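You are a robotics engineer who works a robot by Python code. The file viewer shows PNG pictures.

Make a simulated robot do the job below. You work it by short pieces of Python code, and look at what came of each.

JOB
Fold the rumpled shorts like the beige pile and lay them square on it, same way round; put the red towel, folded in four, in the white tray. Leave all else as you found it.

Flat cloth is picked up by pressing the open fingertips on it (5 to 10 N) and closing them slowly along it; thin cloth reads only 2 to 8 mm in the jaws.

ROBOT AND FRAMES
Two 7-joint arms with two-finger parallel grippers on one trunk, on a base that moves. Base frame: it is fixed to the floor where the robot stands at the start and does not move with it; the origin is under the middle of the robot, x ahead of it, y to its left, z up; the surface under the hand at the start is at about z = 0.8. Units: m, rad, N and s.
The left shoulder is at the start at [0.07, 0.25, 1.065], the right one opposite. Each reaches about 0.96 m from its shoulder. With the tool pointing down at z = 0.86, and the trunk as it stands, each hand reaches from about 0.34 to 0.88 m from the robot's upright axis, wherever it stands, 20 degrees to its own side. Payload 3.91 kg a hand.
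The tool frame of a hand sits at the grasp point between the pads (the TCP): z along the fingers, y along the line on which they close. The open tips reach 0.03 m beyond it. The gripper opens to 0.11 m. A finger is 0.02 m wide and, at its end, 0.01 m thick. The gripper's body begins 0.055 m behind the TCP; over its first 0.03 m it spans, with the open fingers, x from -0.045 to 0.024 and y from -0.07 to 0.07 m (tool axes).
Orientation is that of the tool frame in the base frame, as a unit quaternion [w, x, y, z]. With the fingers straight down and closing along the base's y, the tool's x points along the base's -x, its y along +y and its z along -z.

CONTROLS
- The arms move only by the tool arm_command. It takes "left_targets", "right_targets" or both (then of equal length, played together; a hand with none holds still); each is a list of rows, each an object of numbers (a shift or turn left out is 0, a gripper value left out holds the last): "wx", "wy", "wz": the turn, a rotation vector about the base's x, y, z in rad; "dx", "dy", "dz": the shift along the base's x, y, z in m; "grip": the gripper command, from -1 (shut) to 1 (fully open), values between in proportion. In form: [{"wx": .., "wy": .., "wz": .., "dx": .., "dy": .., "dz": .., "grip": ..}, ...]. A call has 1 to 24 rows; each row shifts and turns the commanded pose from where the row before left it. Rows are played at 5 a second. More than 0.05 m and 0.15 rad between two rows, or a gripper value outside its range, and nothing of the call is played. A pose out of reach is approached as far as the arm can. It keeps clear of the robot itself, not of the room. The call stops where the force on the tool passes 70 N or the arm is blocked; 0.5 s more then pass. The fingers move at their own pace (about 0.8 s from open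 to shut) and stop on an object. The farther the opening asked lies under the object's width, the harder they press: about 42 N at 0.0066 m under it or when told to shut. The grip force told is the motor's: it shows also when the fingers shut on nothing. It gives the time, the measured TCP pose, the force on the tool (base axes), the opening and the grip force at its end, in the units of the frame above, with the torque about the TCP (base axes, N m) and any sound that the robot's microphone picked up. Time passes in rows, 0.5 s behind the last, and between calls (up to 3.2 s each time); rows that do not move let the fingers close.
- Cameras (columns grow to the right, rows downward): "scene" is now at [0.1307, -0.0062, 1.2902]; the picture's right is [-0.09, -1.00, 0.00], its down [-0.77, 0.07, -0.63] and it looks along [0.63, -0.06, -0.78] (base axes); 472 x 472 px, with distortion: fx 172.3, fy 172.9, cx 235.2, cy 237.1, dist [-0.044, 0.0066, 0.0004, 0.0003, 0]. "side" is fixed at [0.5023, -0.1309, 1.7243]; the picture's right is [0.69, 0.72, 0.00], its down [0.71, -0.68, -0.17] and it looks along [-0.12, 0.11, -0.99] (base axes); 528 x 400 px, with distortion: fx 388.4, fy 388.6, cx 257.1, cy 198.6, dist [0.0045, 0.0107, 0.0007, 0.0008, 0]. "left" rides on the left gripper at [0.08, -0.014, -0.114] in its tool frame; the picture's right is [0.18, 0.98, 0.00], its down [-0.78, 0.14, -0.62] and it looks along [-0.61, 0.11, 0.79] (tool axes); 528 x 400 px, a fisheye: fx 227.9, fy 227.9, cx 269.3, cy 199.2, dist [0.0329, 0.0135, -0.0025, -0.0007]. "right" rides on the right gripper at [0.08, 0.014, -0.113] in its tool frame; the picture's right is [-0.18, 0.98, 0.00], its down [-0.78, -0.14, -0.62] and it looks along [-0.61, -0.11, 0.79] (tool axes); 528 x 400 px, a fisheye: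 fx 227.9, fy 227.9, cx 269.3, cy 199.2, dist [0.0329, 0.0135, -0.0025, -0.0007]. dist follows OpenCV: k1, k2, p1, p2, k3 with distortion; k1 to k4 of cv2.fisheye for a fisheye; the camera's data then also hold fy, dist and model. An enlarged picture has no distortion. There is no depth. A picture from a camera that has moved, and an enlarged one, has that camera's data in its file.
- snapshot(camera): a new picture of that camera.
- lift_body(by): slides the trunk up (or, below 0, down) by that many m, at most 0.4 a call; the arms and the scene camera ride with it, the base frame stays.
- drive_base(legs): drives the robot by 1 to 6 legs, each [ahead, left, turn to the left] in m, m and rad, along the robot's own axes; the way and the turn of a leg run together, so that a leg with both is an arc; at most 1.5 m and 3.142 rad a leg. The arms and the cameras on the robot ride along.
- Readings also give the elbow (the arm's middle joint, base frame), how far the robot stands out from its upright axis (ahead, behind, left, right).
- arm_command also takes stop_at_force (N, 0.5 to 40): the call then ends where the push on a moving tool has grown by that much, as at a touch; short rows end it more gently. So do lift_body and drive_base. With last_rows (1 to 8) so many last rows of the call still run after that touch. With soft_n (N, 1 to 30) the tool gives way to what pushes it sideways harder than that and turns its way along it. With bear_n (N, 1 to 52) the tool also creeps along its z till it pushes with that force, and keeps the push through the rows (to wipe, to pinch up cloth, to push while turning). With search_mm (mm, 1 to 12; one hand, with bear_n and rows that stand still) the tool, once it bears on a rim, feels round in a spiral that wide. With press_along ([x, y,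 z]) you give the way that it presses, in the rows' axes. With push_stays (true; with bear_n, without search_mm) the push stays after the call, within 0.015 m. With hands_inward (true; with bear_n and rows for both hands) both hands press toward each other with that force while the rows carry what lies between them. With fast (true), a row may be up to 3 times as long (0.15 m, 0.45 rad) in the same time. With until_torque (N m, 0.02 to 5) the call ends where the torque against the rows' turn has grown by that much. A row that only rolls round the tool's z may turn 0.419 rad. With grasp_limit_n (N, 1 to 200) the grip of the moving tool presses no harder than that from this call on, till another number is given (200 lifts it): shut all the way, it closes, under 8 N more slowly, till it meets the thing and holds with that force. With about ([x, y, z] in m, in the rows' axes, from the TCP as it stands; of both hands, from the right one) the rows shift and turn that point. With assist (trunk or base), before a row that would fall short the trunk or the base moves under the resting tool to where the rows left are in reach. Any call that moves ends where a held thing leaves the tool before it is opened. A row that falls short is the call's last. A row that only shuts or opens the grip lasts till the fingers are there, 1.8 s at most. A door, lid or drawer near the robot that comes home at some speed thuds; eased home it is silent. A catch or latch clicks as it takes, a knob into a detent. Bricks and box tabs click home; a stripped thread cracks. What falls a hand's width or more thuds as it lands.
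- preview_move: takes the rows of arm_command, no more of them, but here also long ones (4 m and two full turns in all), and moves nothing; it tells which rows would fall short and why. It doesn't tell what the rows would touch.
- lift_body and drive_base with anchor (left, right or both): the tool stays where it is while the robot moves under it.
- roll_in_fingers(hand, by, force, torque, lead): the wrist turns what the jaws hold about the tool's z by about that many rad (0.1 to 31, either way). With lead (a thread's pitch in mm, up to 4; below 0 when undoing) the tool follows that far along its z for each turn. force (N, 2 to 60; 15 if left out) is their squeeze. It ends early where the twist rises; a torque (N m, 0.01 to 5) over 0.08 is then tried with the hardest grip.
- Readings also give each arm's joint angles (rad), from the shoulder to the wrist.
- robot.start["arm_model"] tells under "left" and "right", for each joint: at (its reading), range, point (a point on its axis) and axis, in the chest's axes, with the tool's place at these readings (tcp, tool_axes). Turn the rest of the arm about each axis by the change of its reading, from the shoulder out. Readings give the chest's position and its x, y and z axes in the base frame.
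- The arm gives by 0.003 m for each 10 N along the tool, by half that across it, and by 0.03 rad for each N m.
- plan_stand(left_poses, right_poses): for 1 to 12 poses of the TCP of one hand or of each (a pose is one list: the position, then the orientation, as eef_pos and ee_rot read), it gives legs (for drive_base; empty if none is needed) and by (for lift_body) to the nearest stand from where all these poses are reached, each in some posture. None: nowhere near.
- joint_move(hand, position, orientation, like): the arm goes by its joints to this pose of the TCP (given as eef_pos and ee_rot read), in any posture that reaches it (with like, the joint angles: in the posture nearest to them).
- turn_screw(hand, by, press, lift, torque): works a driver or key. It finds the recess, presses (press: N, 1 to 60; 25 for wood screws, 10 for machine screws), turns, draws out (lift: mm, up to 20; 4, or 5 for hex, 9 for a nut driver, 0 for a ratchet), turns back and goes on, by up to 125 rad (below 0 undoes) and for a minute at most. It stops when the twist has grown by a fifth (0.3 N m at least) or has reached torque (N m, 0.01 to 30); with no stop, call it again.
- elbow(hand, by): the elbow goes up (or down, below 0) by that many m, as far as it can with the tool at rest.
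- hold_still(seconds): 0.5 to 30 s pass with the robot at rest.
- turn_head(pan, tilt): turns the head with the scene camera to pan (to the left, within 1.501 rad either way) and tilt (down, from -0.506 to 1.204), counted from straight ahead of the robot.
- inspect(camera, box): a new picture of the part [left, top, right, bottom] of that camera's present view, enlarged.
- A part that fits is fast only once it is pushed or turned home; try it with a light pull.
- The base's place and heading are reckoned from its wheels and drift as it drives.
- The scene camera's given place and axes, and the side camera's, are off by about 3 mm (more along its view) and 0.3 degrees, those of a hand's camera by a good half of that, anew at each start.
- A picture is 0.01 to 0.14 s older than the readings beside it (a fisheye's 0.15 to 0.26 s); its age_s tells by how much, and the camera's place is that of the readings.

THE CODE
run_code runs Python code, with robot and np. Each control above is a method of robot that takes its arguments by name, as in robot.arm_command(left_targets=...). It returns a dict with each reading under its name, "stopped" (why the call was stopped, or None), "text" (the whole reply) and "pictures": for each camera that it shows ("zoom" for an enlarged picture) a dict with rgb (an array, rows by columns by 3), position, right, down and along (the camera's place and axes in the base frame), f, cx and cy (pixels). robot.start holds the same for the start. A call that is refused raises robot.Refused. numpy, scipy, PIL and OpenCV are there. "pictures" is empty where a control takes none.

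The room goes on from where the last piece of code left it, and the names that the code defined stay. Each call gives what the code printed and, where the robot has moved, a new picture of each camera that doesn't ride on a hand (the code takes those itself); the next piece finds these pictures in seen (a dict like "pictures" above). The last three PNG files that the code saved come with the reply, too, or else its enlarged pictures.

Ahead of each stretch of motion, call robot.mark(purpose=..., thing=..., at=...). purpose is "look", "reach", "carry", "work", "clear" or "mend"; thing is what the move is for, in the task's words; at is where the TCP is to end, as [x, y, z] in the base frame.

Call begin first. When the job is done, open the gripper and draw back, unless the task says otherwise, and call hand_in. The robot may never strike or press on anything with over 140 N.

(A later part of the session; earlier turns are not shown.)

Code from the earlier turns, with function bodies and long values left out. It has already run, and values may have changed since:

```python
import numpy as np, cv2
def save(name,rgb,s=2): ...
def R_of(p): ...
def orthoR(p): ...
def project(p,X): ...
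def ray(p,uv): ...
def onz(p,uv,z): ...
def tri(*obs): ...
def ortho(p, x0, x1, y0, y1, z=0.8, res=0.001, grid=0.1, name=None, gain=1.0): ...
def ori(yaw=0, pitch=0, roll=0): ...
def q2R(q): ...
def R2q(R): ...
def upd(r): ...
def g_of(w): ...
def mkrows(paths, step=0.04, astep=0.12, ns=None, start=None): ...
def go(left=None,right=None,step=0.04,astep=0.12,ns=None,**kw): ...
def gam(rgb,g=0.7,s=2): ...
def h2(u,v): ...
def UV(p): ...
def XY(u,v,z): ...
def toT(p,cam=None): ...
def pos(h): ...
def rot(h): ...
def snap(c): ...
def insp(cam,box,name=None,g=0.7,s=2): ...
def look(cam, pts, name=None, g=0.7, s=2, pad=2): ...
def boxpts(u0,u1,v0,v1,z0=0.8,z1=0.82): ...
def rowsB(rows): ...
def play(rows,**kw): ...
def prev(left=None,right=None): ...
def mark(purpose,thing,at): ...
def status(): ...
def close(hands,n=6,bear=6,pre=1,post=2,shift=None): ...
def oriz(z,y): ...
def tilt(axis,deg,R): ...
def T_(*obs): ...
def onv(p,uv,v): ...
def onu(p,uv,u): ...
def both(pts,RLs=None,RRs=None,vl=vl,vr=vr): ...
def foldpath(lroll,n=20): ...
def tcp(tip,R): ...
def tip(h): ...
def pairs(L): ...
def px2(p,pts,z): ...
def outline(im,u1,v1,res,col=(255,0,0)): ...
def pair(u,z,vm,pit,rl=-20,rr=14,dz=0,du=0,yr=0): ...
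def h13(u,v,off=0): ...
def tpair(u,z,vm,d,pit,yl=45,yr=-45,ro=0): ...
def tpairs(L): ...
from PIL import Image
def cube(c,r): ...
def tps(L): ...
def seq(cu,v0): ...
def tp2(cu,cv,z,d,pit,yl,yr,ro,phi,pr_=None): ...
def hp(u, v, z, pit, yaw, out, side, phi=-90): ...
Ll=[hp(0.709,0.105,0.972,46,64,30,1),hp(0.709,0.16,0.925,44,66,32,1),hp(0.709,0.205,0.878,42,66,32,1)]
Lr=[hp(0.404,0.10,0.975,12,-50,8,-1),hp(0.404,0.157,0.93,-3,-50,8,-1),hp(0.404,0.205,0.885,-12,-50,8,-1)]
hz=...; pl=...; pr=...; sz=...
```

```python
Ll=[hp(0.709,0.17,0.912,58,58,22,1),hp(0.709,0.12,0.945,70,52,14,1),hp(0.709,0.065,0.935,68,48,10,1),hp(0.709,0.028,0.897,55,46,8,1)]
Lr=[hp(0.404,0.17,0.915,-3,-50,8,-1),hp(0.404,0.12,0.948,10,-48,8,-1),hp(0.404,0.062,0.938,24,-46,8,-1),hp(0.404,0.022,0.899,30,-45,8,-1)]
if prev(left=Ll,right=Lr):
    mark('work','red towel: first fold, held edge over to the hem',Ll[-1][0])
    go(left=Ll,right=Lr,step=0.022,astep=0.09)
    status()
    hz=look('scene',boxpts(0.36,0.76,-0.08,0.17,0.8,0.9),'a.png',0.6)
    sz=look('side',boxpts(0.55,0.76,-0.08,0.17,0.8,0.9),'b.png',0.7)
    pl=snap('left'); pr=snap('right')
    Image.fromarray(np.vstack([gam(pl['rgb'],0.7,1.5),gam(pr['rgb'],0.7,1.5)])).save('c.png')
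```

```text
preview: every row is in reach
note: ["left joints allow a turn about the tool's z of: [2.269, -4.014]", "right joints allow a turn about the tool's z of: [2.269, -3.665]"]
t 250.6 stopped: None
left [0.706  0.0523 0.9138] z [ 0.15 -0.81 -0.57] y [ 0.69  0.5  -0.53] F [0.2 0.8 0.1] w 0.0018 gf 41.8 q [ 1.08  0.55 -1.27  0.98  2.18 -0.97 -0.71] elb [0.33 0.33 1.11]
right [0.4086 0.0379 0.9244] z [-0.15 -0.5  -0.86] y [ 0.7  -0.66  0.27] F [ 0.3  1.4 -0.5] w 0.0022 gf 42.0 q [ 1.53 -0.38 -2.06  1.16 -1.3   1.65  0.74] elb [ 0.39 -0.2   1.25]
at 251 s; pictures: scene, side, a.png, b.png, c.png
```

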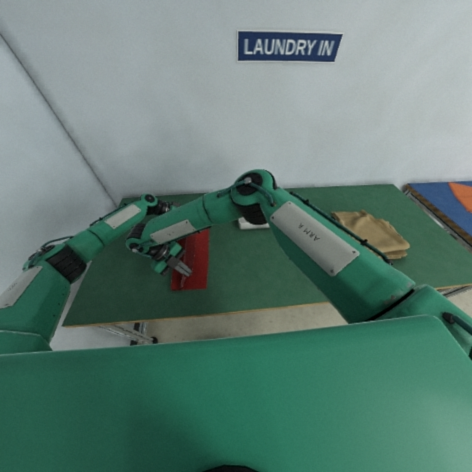

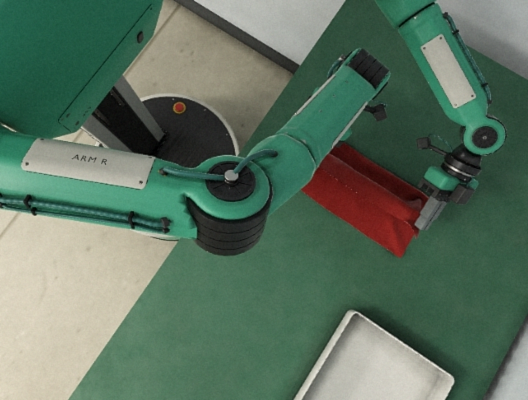

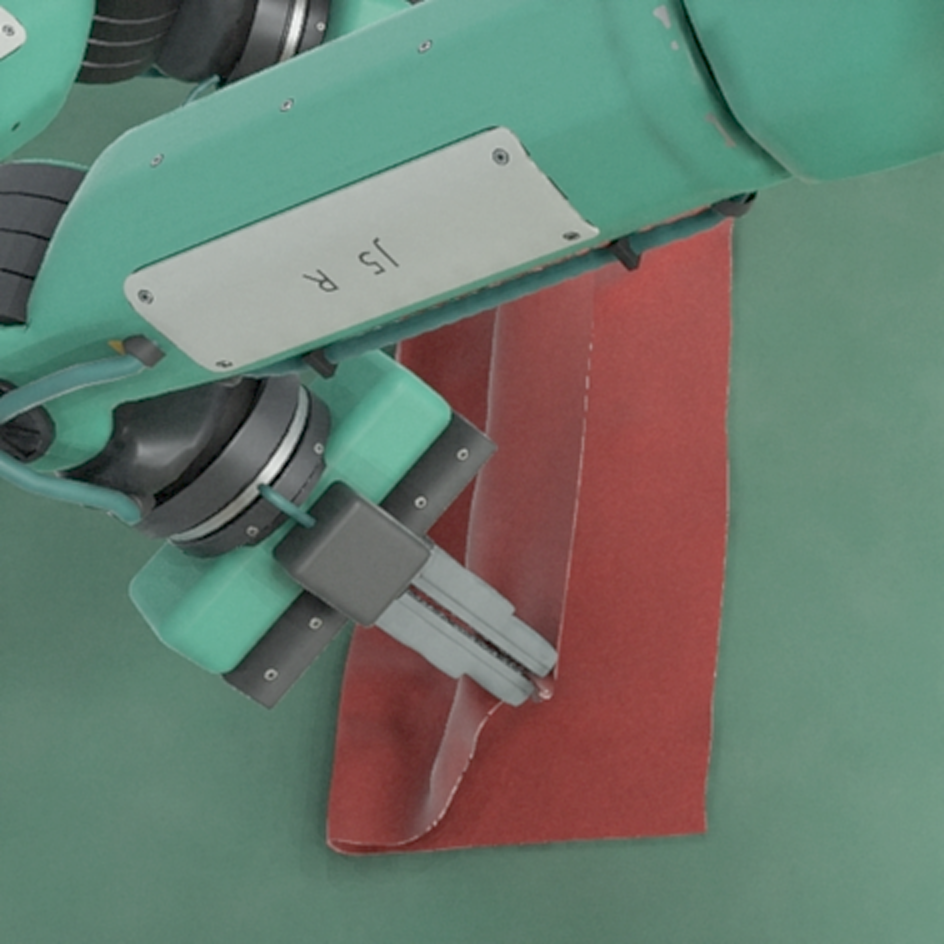

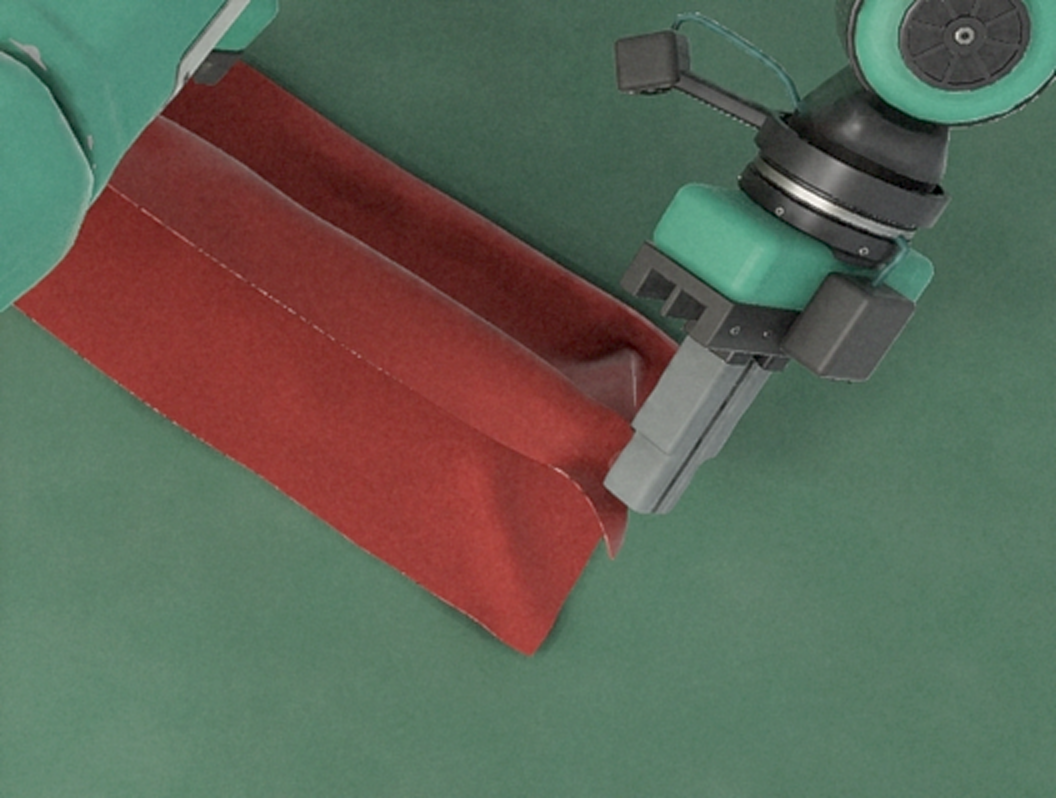

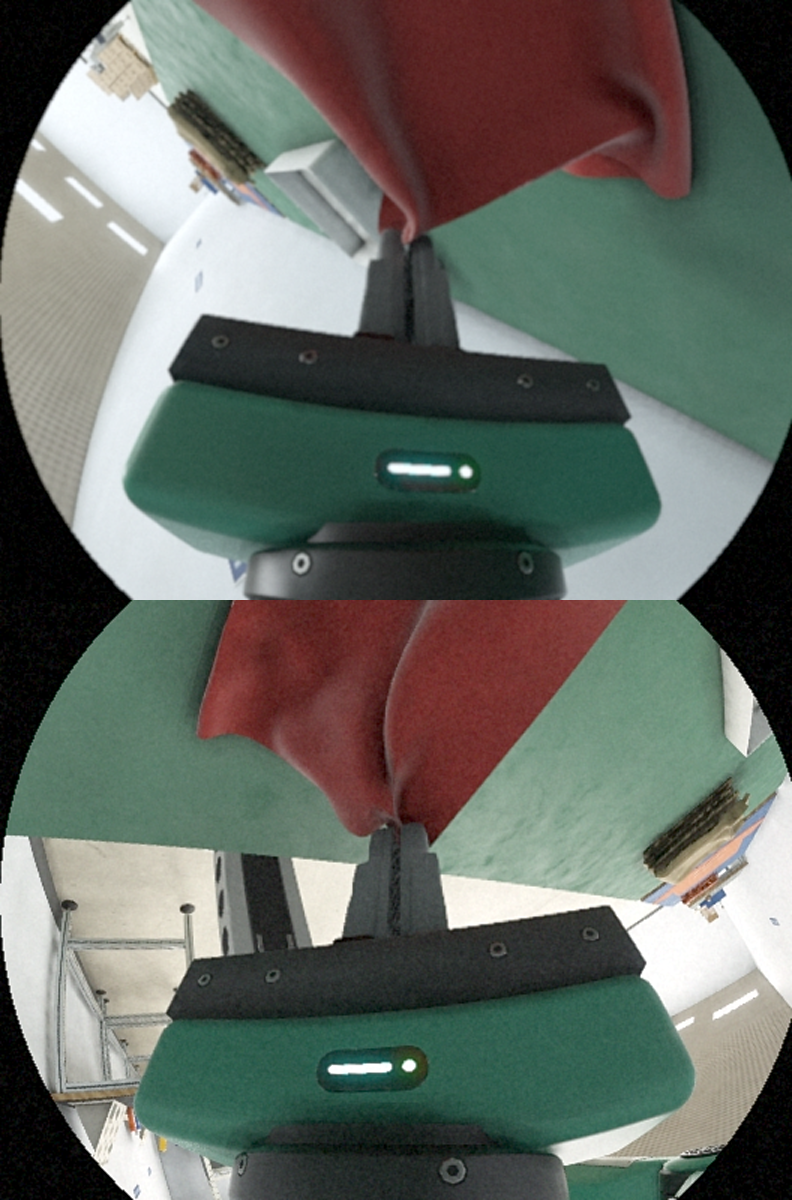

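```python
print(onz(hz,[h2(329,845),h2(706,832)],0.805), onz(pl,[(688/1.5,195/1.5)],0.808), onz(sz,[h2(531,655),h2(243,62)],0.805))
Ll=[hp(0.710,0.002,0.862,38,46,6,1),hp(0.711,-0.011,0.828,20,45,3,1)]
Lr=[hp(0.404,-0.003,0.860,26,-45,6,-1),hp(0.404,-0.015,0.823,16,-45,3,-1)]
if prev(left=Ll,right=Lr):
    go(left=Ll,right=Lr,step=0.018,astep=0.09)
    status()
    hz=look('scene',boxpts(0.36,0.5,-0.06,0.17,0.8,0.85),'a.png',0.6)
    sz=look('side',boxpts(0.55,0.76,-0.08,0.17,0.8,0.85),'b.png',0.7)
    pl=snap('left'); pr=snap('right')
    Image.fromarray(np.vstack([gam(pl['rgb'],0.7,1.5),gam(pr['rgb'],0.7,1.5)])).save('c.png')
```

```text
[[ 0.38660785  0.12605507  0.805     ]
 [ 0.37816054 -0.02660655  0.805     ]] [[0.73646317 0.12707982 0.808     ]] [[ 0.73145551 -0.03482703  0.805     ]
 [ 0.47708632  0.12896962  0.805     ]]
preview: every row is in reach
note: ["left joints allow a turn about the tool's z of: [2.618, -3.316]", "right joints allow a turn about the tool's z of: [2.094, -3.665]"]
t 253.1 stopped: None
left [ 7.092e-01 -6.000e-04  8.564e-01] z [ 0.05 -0.34 -0.94] y [ 0.71  0.67 -0.21] F [-0.2  0.6  0.5] w 0.0018 gf 42.2 q [ 1.28  0.32 -1.68  0.88  1.78 -1.02 -0.31] elb [0.39 0.24 1.16]
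right [ 0.4043 -0.0068  0.8519] z [-0.05 -0.28 -0.96] y [ 0.71 -0.69  0.16] F [ 1.   1.2 -0.7] w 0.0022 gf 41.8 q [ 1.45 -0.17 -2.08  1.43 -1.56  1.35  0.83] elb [ 0.41 -0.28  1.21]
at 253 s; pictures: scene, side, a.png, b.png, c.png
```

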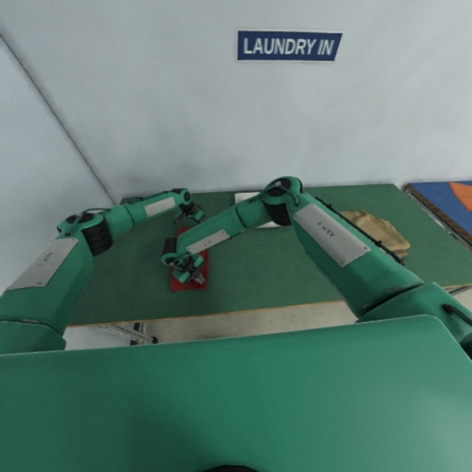

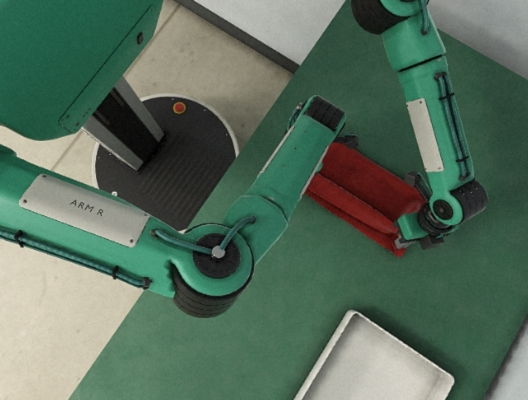

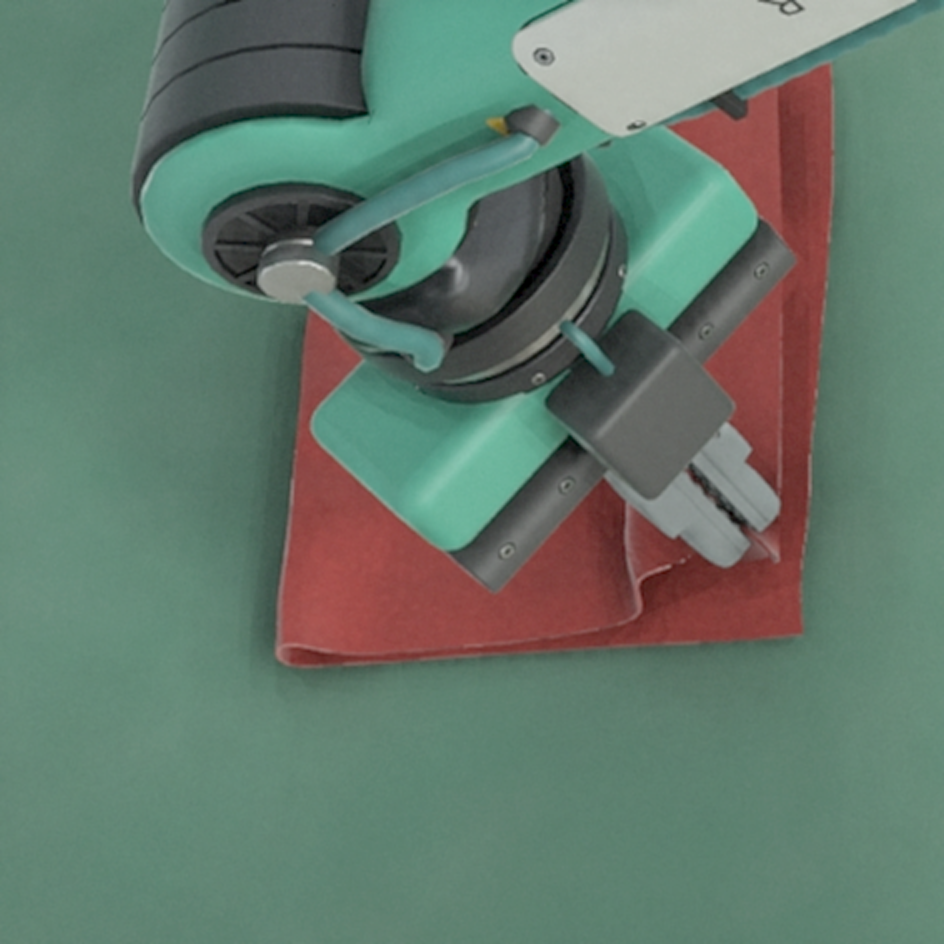

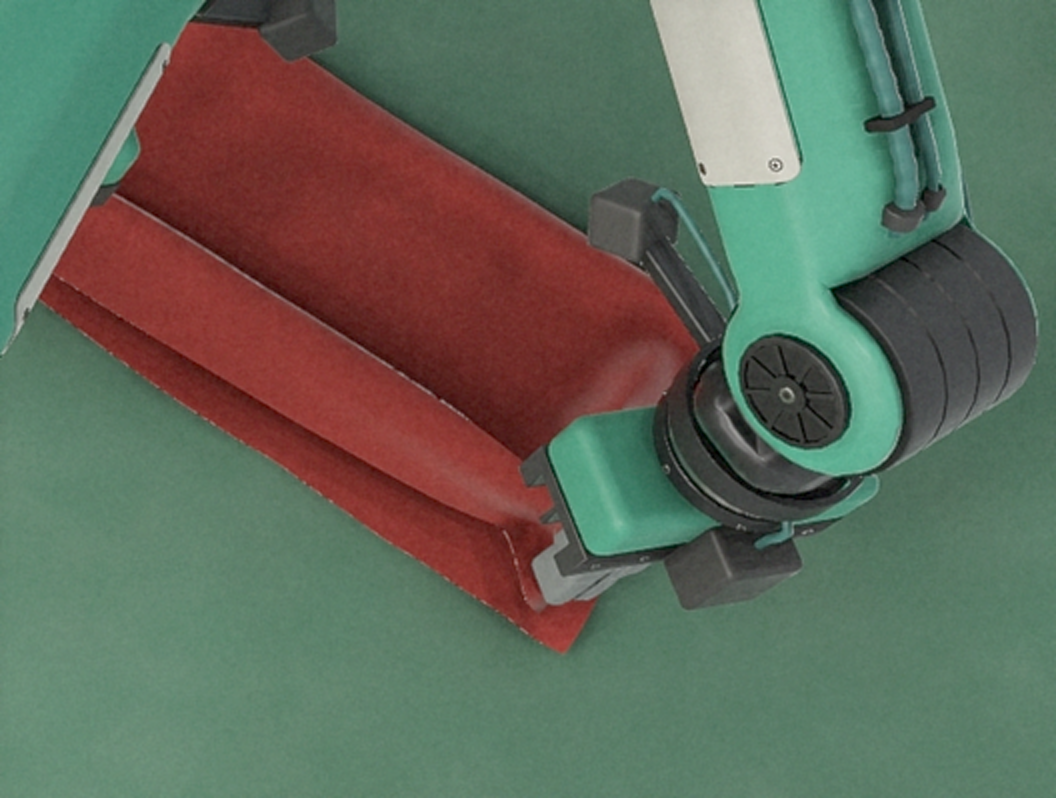

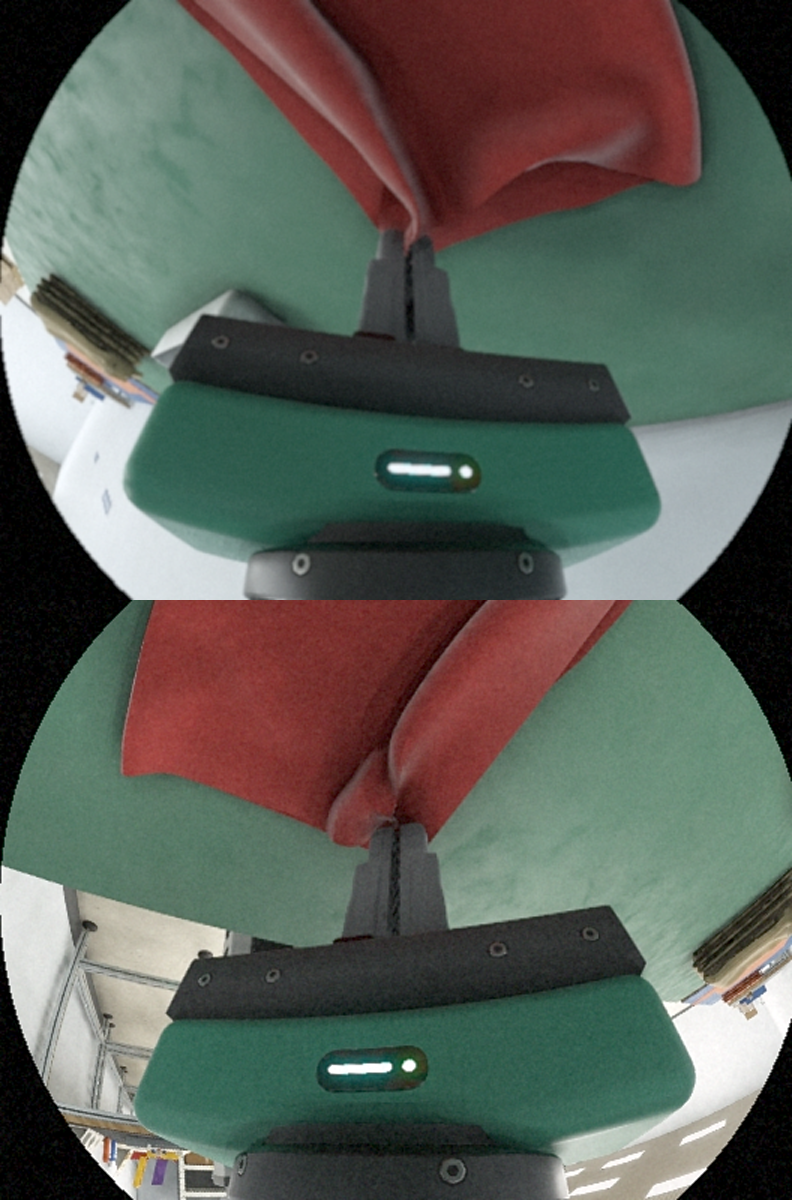

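```python
a=look('scene',boxpts(0.37,0.43,-0.04,0.05,0.8,0.84),'a.png',0.6)
b=insp('right',[190,90,320,200],'b.png',0.7)
print(onz(hz,[h2(277,655),h2(802,634),h2(560,630),h2(640,610)],0.804))
print(T_((hz,(636,580)),(pr,(335/1.5*2,240/1.5*2))))
print(onz(hz,[h2(778,561)],0.815))
print(onz(sz,[h2(566,654),h2(320,65),h2(560,212),h2(38,298)],0.804), onz(sz,[h2(535,610),h2(55,277),h2(300,425),h2(505,530)],0.815))
```

```text
[[ 0.38630682  0.12257503  0.804     ]
 [ 0.3788734  -0.02662994  0.804     ]
 [ 0.38641945  0.04266488  0.804     ]
 [ 0.39037069  0.02009006  0.804     ]]
(array([0.392 , 0.0175, 0.8217]), [0.0007, 0.0007])
[[ 0.39674813 -0.02092787  0.815     ]]
[[ 0.73280234 -0.03471795  0.804     ]
 [ 0.50880686  0.12916578  0.804     ]
 [ 0.63230563  0.13100858  0.804     ]
 [ 0.46151862 -0.0307085   0.804     ]] [[ 0.70930078 -0.02851749  0.815     ]
 [ 0.46263539 -0.02120036  0.815     ]
 [ 0.58516272 -0.01688804  0.815     ]
 [ 0.68141281 -0.00645514  0.815     ]]
at 253 s; pictures: a.png, b.png
```

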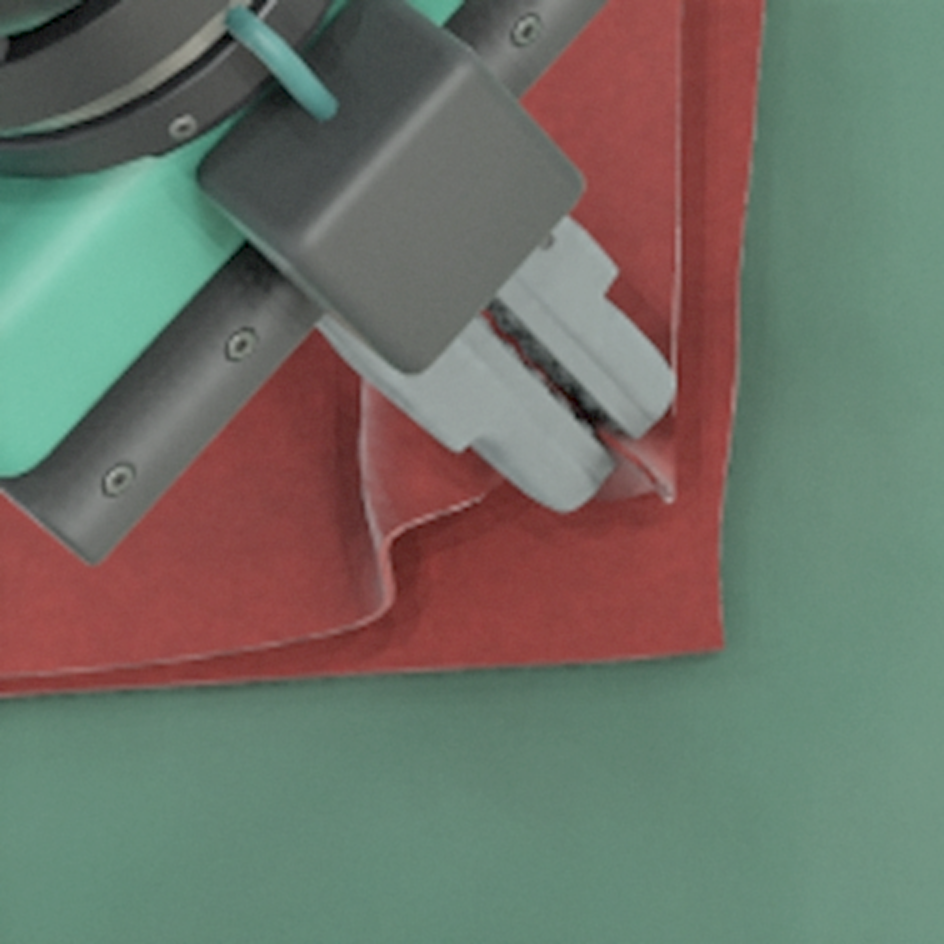

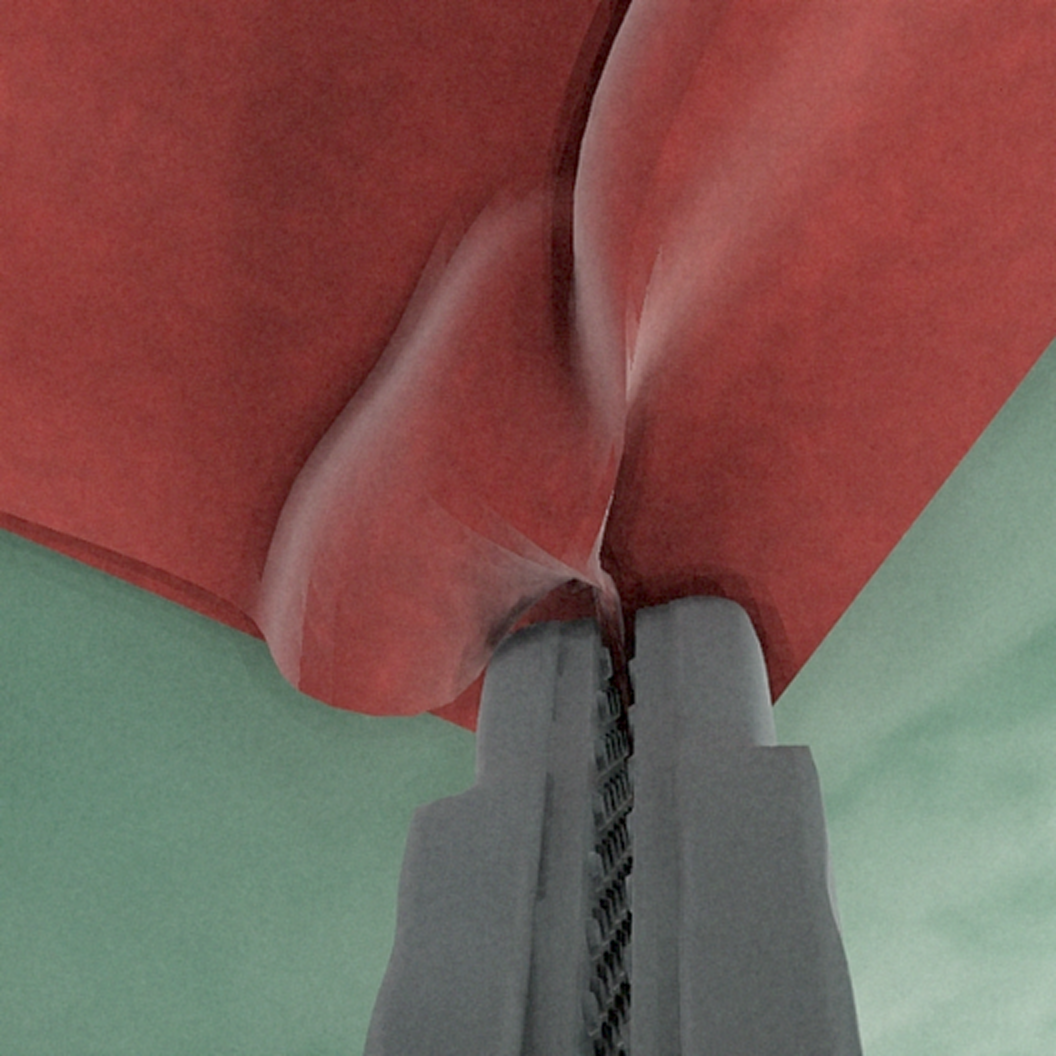

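```python
Ll=[hp(0.7125,-0.024,0.815,14,45,2,1)]
Lr=[hp(0.401,-0.029,0.810,12,-45,2,-1)]
go(left=Ll,right=Lr,step=0.007,astep=0.09)
status()
hz=look('scene',boxpts(0.36,0.5,-0.06,0.17,0.8,0.85),'a.png',0.6)
sz=look('side',boxpts(0.55,0.76,-0.08,0.17,0.8,0.85),'b.png',0.7)
pl=snap('left'); pr=snap('right')
Image.fromarray(np.vstack([gam(pl['rgb'],0.7,1.5),gam(pr['rgb'],0.7,1.5)])).save('c.png')
```

```text
note: ["left joints allow a turn about the tool's z of: [2.618, -3.316]", "right joints allow a turn about the tool's z of: [2.094, -3.84]"]
t 254.1 stopped: None
left [ 0.7113 -0.0183  0.8449] z [ 0.04 -0.25 -0.97] y [ 0.71  0.69 -0.15] F [-1.8  0.4  0.6] w 0.0018 gf 41.9 q [ 1.29  0.24 -1.72  0.81  1.73 -1.06 -0.26] elb [0.4  0.21 1.16]
right [ 0.403  -0.024   0.8391] z [-0.03 -0.21 -0.98] y [ 0.7  -0.7   0.13] F [ 2.9  1.1 -0.5] w 0.0022 gf 42.2 q [ 1.44 -0.1  -2.09  1.51 -1.63  1.26  0.87] elb [ 0.41 -0.31  1.21]
at 254 s; pictures: scene, side, a.png, b.png, c.png
```

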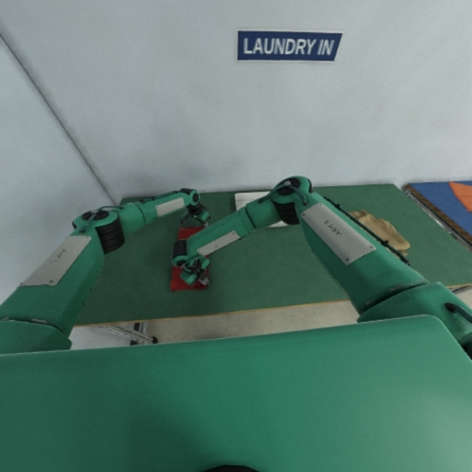

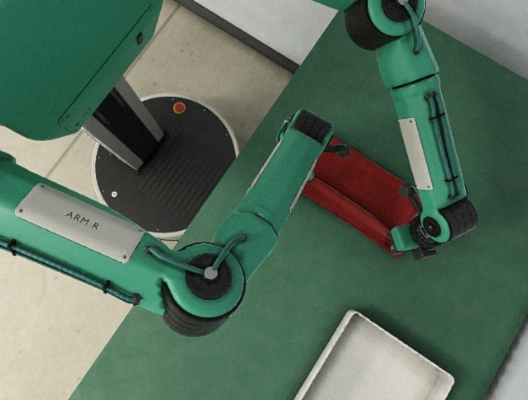

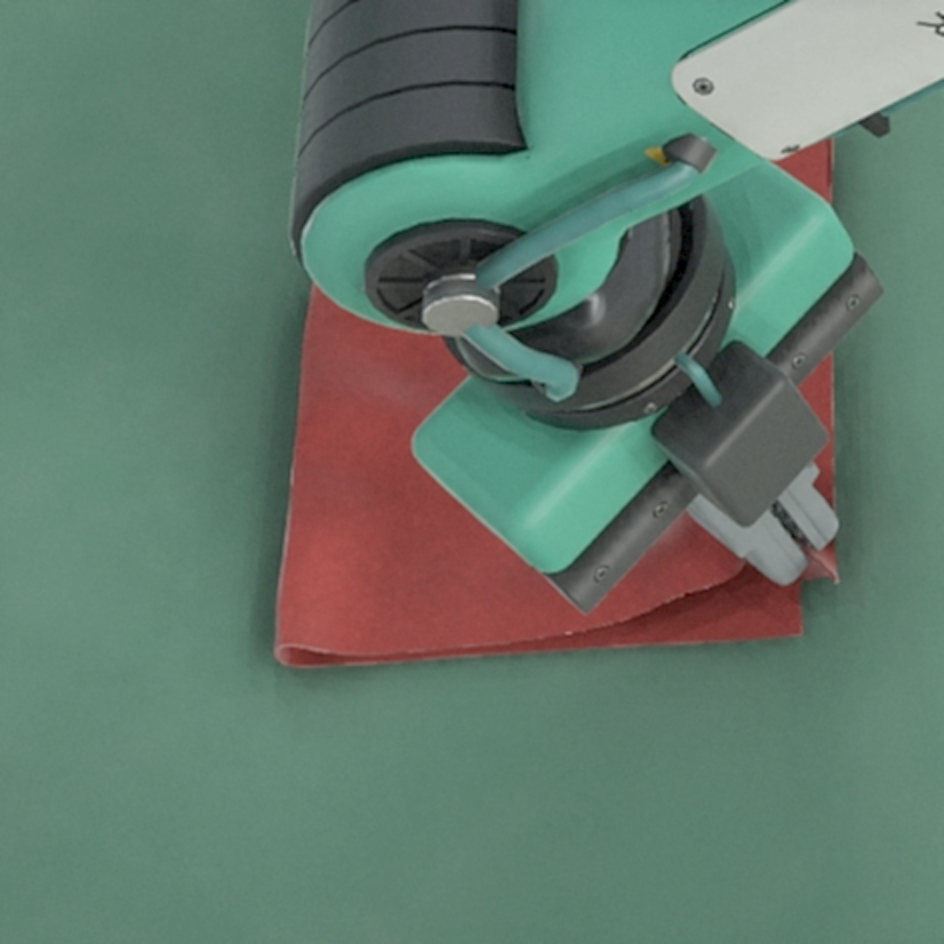

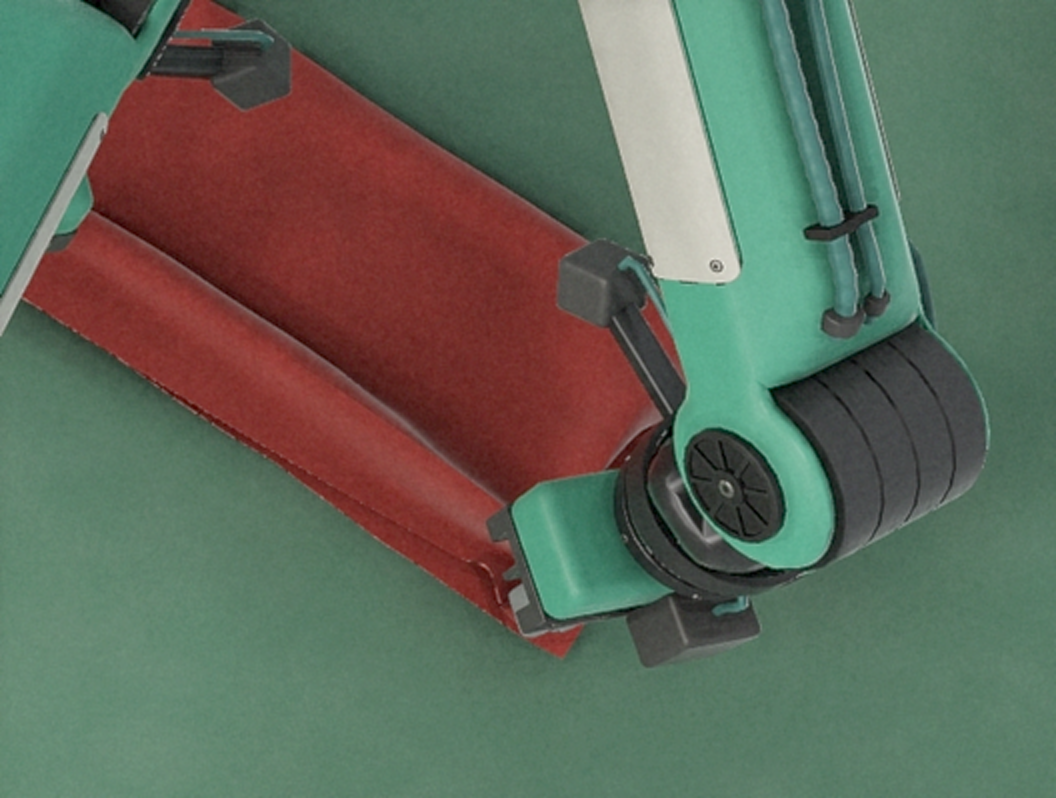

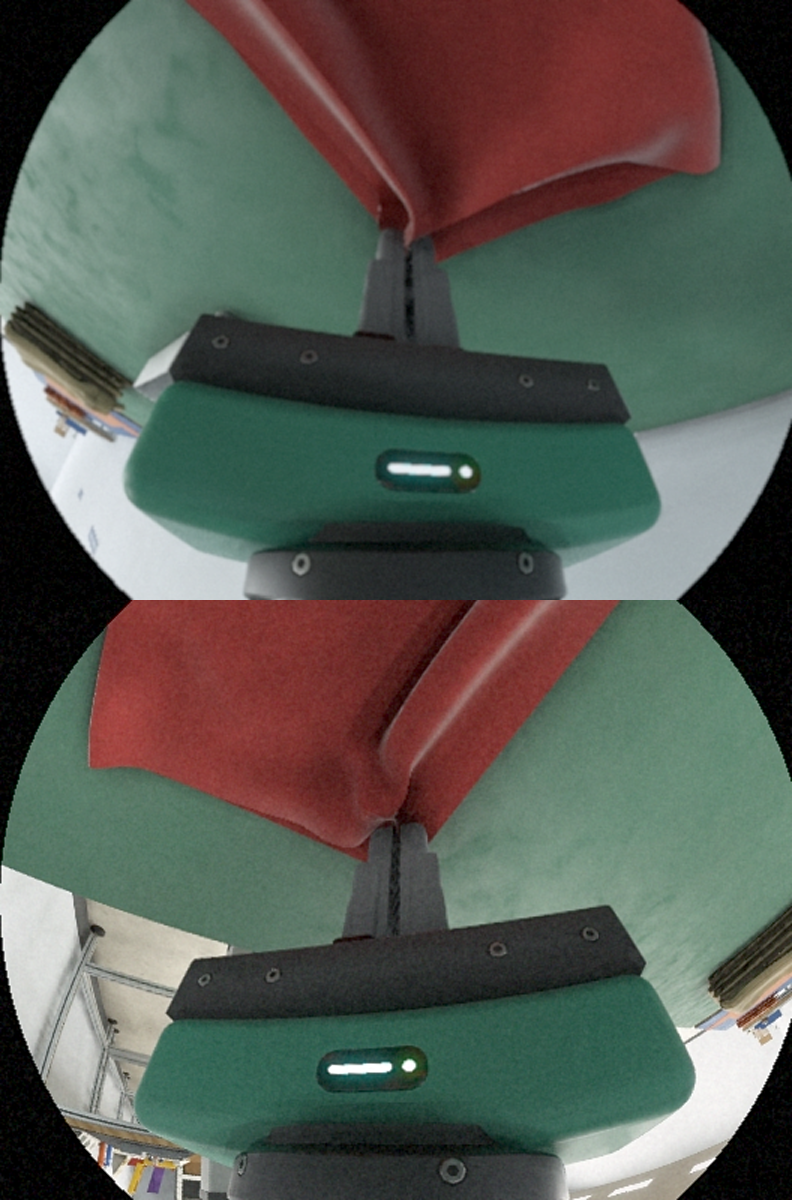

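```python
Ll=[hp(0.709,0.025,0.872,40,46,6,1),hp(0.709,0.085,0.925,60,48,10,1),hp(0.709,0.14,0.936,68,50,14,1),hp(0.709,0.166,0.915,64,52,16,1),
    hp(0.709,0.125,0.920,68,50,12,1),hp(0.709,0.083,0.908,64,48,10,1),hp(0.709,0.045,0.876,50,46,8,1),hp(0.710,0.017,0.842,30,45,4,1)]
Lr=[hp(0.403,0.022,0.872,24,-45,5,-1),hp(0.404,0.083,0.927,18,-46,8,-1),hp(0.404,0.14,0.94,4,-48,8,-1),hp(0.404,0.168,0.918,-2,-48,8,-1),
    hp(0.404,0.125,0.922,9,-48,8,-1),hp(0.404,0.082,0.910,20,-46,8,-1),hp(0.404,0.043,0.877,27,-45,7,-1),hp(0.403,0.014,0.840,22,-45,4,-1)]
if prev(left=Ll,right=Lr):
    mark('mend','red towel: move the first fold to the middle',Ll[-1][0])
    go(left=Ll,right=Lr,step=0.03,astep=0.14)
    status()
    hz=look('scene',boxpts(0.36,0.5,-0.06,0.17,0.8,0.85),'a.png',0.6)
    sz=look('side',boxpts(0.55,0.76,-0.08,0.17,0.8,0.85),'b.png',0.7)
    pl=snap('left'); pr=snap('right')
    Image.fromarray(np.vstack([gam(pl['rgb'],0.7,1.5),gam(pr['rgb'],0.7,1.5)])).save('c.png')
```

```text
preview: every row is in reach
note: ["left joints allow a turn about the tool's z of: [2.443, -3.665]", "right joints allow a turn about the tool's z of: [2.269, -3.665]"]
t 258.7 stopped: None
left [0.7075 0.033  0.8674] z [ 0.07 -0.5  -0.86] y [ 0.7   0.64 -0.31] F [-0.2  0.5  0.2] w 0.0018 gf 41.5 q [ 1.23  0.43 -1.57  0.92  1.91 -0.99 -0.47] elb [0.37 0.28 1.15]
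right [0.4042 0.0258 0.868 ] z [-0.07 -0.37 -0.92] y [ 0.71 -0.67  0.22] F [ 0.9  1.  -0.7] w 0.002 gf 41.9 q [ 1.4  -0.27 -2.01  1.27 -1.54  1.53  0.79] elb [ 0.4  -0.24  1.2 ]
at 259 s; pictures: scene, side, a.png, b.png, c.png
```

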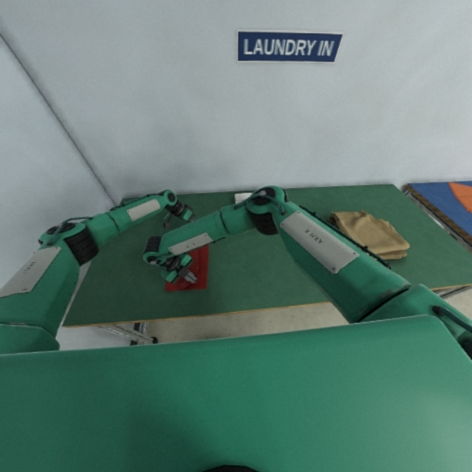

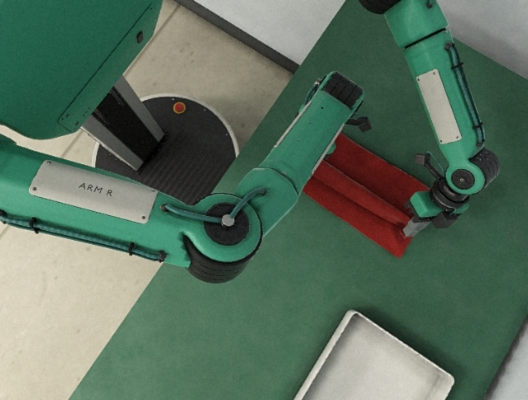

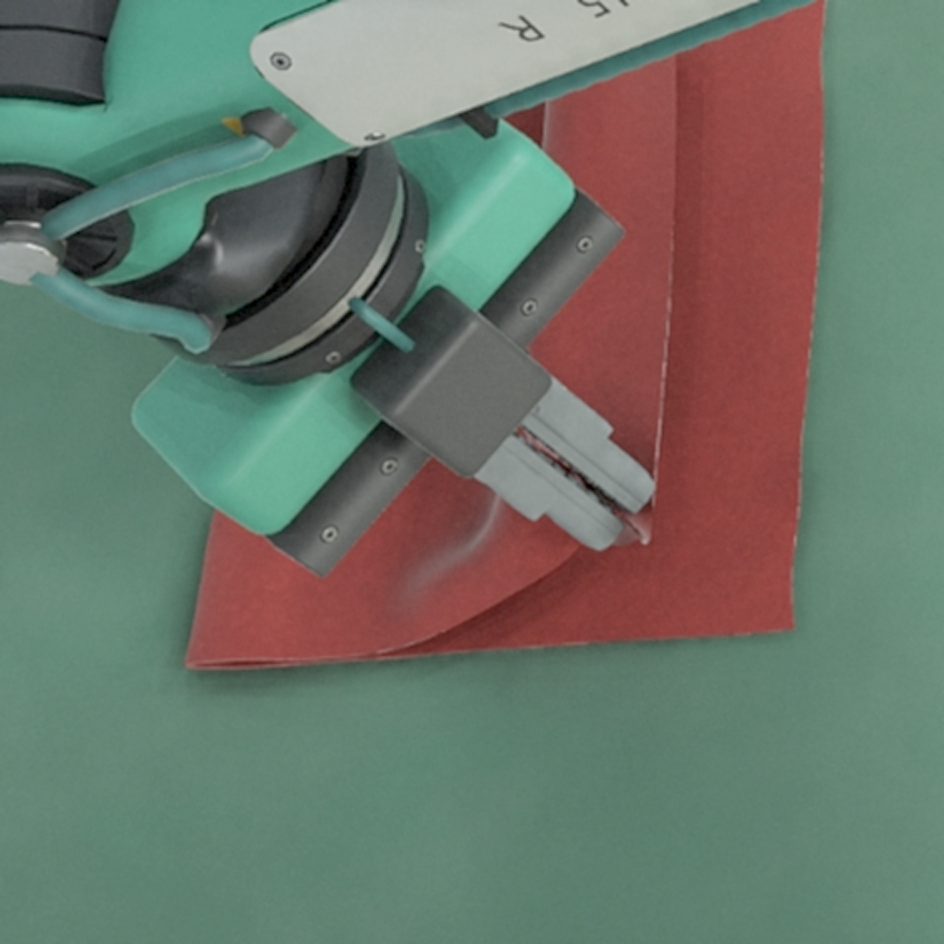

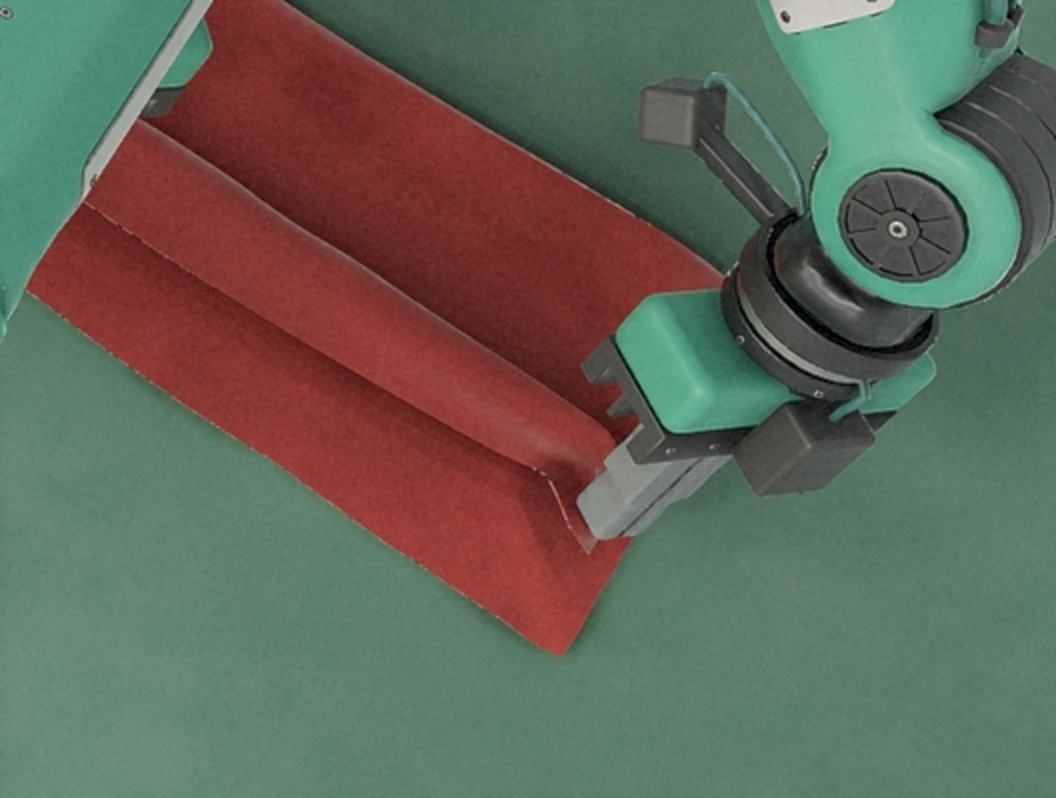

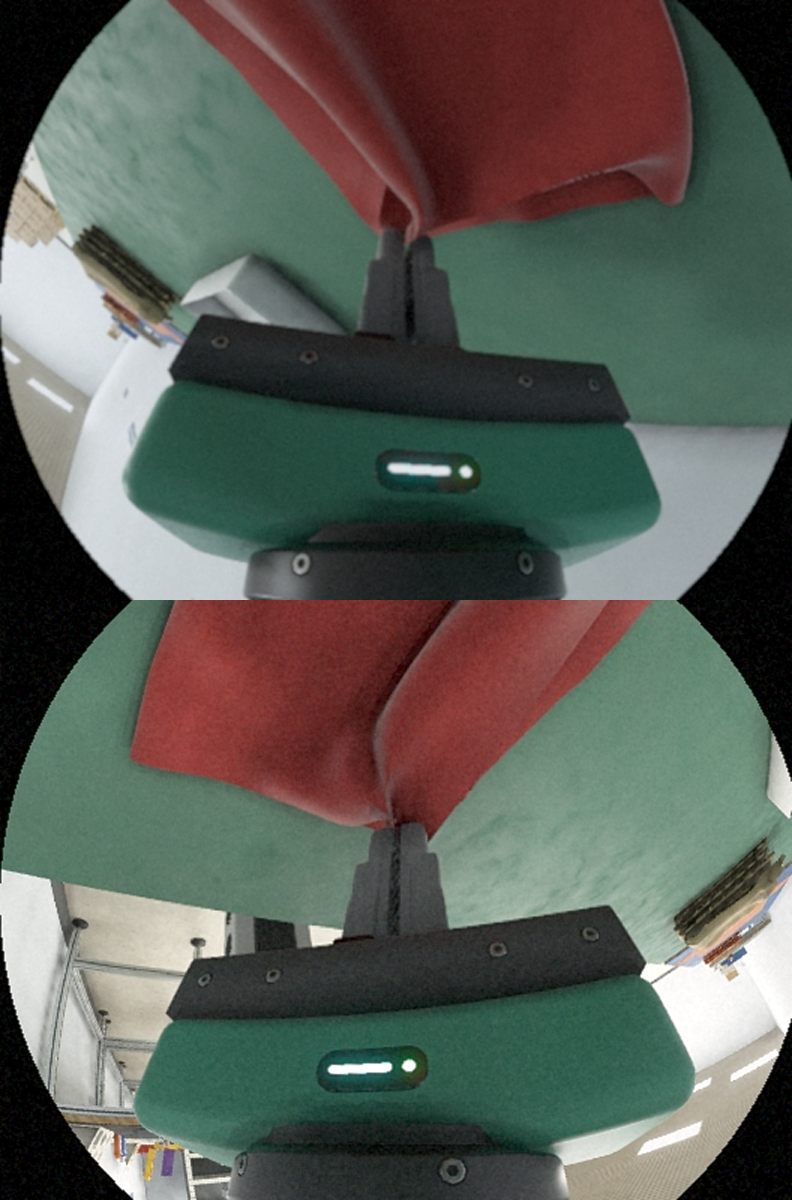

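```python
print(onz(hz,[h2(186,666),h2(793,630)],0.803), onz(sz,[h2(290,3),h2(640,218),h2(561,655)],0.804), onz(pl,[(682/1.5,203/1.5)],0.805))
Ll=[hp(0.711,-0.002,0.824,14,45,2,1),hp(0.7115,-0.011,0.812,4,45,0,1)]
Lr=[hp(0.402,-0.004,0.820,12,-45,2,-1),hp(0.402,-0.012,0.806,4,-45,0,-1)]
mark('work','red towel: lay the held corners on the lower corners',Ll[-1][0])
go(left=Ll,right=Lr,step=0.012,astep=0.1)
status()
hz=look('scene',boxpts(0.36,0.5,-0.06,0.17,0.8,0.85),'a.png',0.6)
sz=look('side',boxpts(0.55,0.76,-0.08,0.17,0.8,0.85),'b.png',0.7)
pl=snap('left'); pr=snap('right')
Image.fromarray(np.vstack([gam(pl['rgb'],0.7,1.5),gam(pr['rgb'],0.7,1.5)])).save('c.png')
```

```text
[[ 0.38379611  0.14817576  0.803     ]
 [ 0.3786353  -0.02663415  0.803     ]] [[ 0.48244531  0.14629763  0.804     ]
 [ 0.66306464  0.14844461  0.804     ]
 [ 0.73124304 -0.03627807  0.804     ]] [[0.74084317 0.14176459 0.805     ]]
note: ["left joints allow a turn about the tool's z of: [2.618, -3.316]", "right joints allow a turn about the tool's z of: [2.793, -3.84]"]
t 260.3 stopped: None
left [ 0.7117 -0.01    0.8418] z [-0.   -0.07 -1.  ] y [ 0.71  0.71 -0.05] F [-1.8  0.6  0.4] w 0.0018 gf 42.2 q [ 1.31  0.16 -1.79  0.71  1.66 -1.17 -0.22] elb [0.41 0.18 1.17]
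right [ 0.4016 -0.01    0.8362] z [ 0.   -0.07 -1.  ] y [ 0.71 -0.71  0.05] F [ 2.5  1.4 -0.9] w 0.002 gf 42.1 q [ 1.38 -0.04 -2.02  1.55 -1.77  1.2   0.9 ] elb [ 0.41 -0.33  1.19]
at 261 s; pictures: scene, side, a.png, b.png, c.png
```

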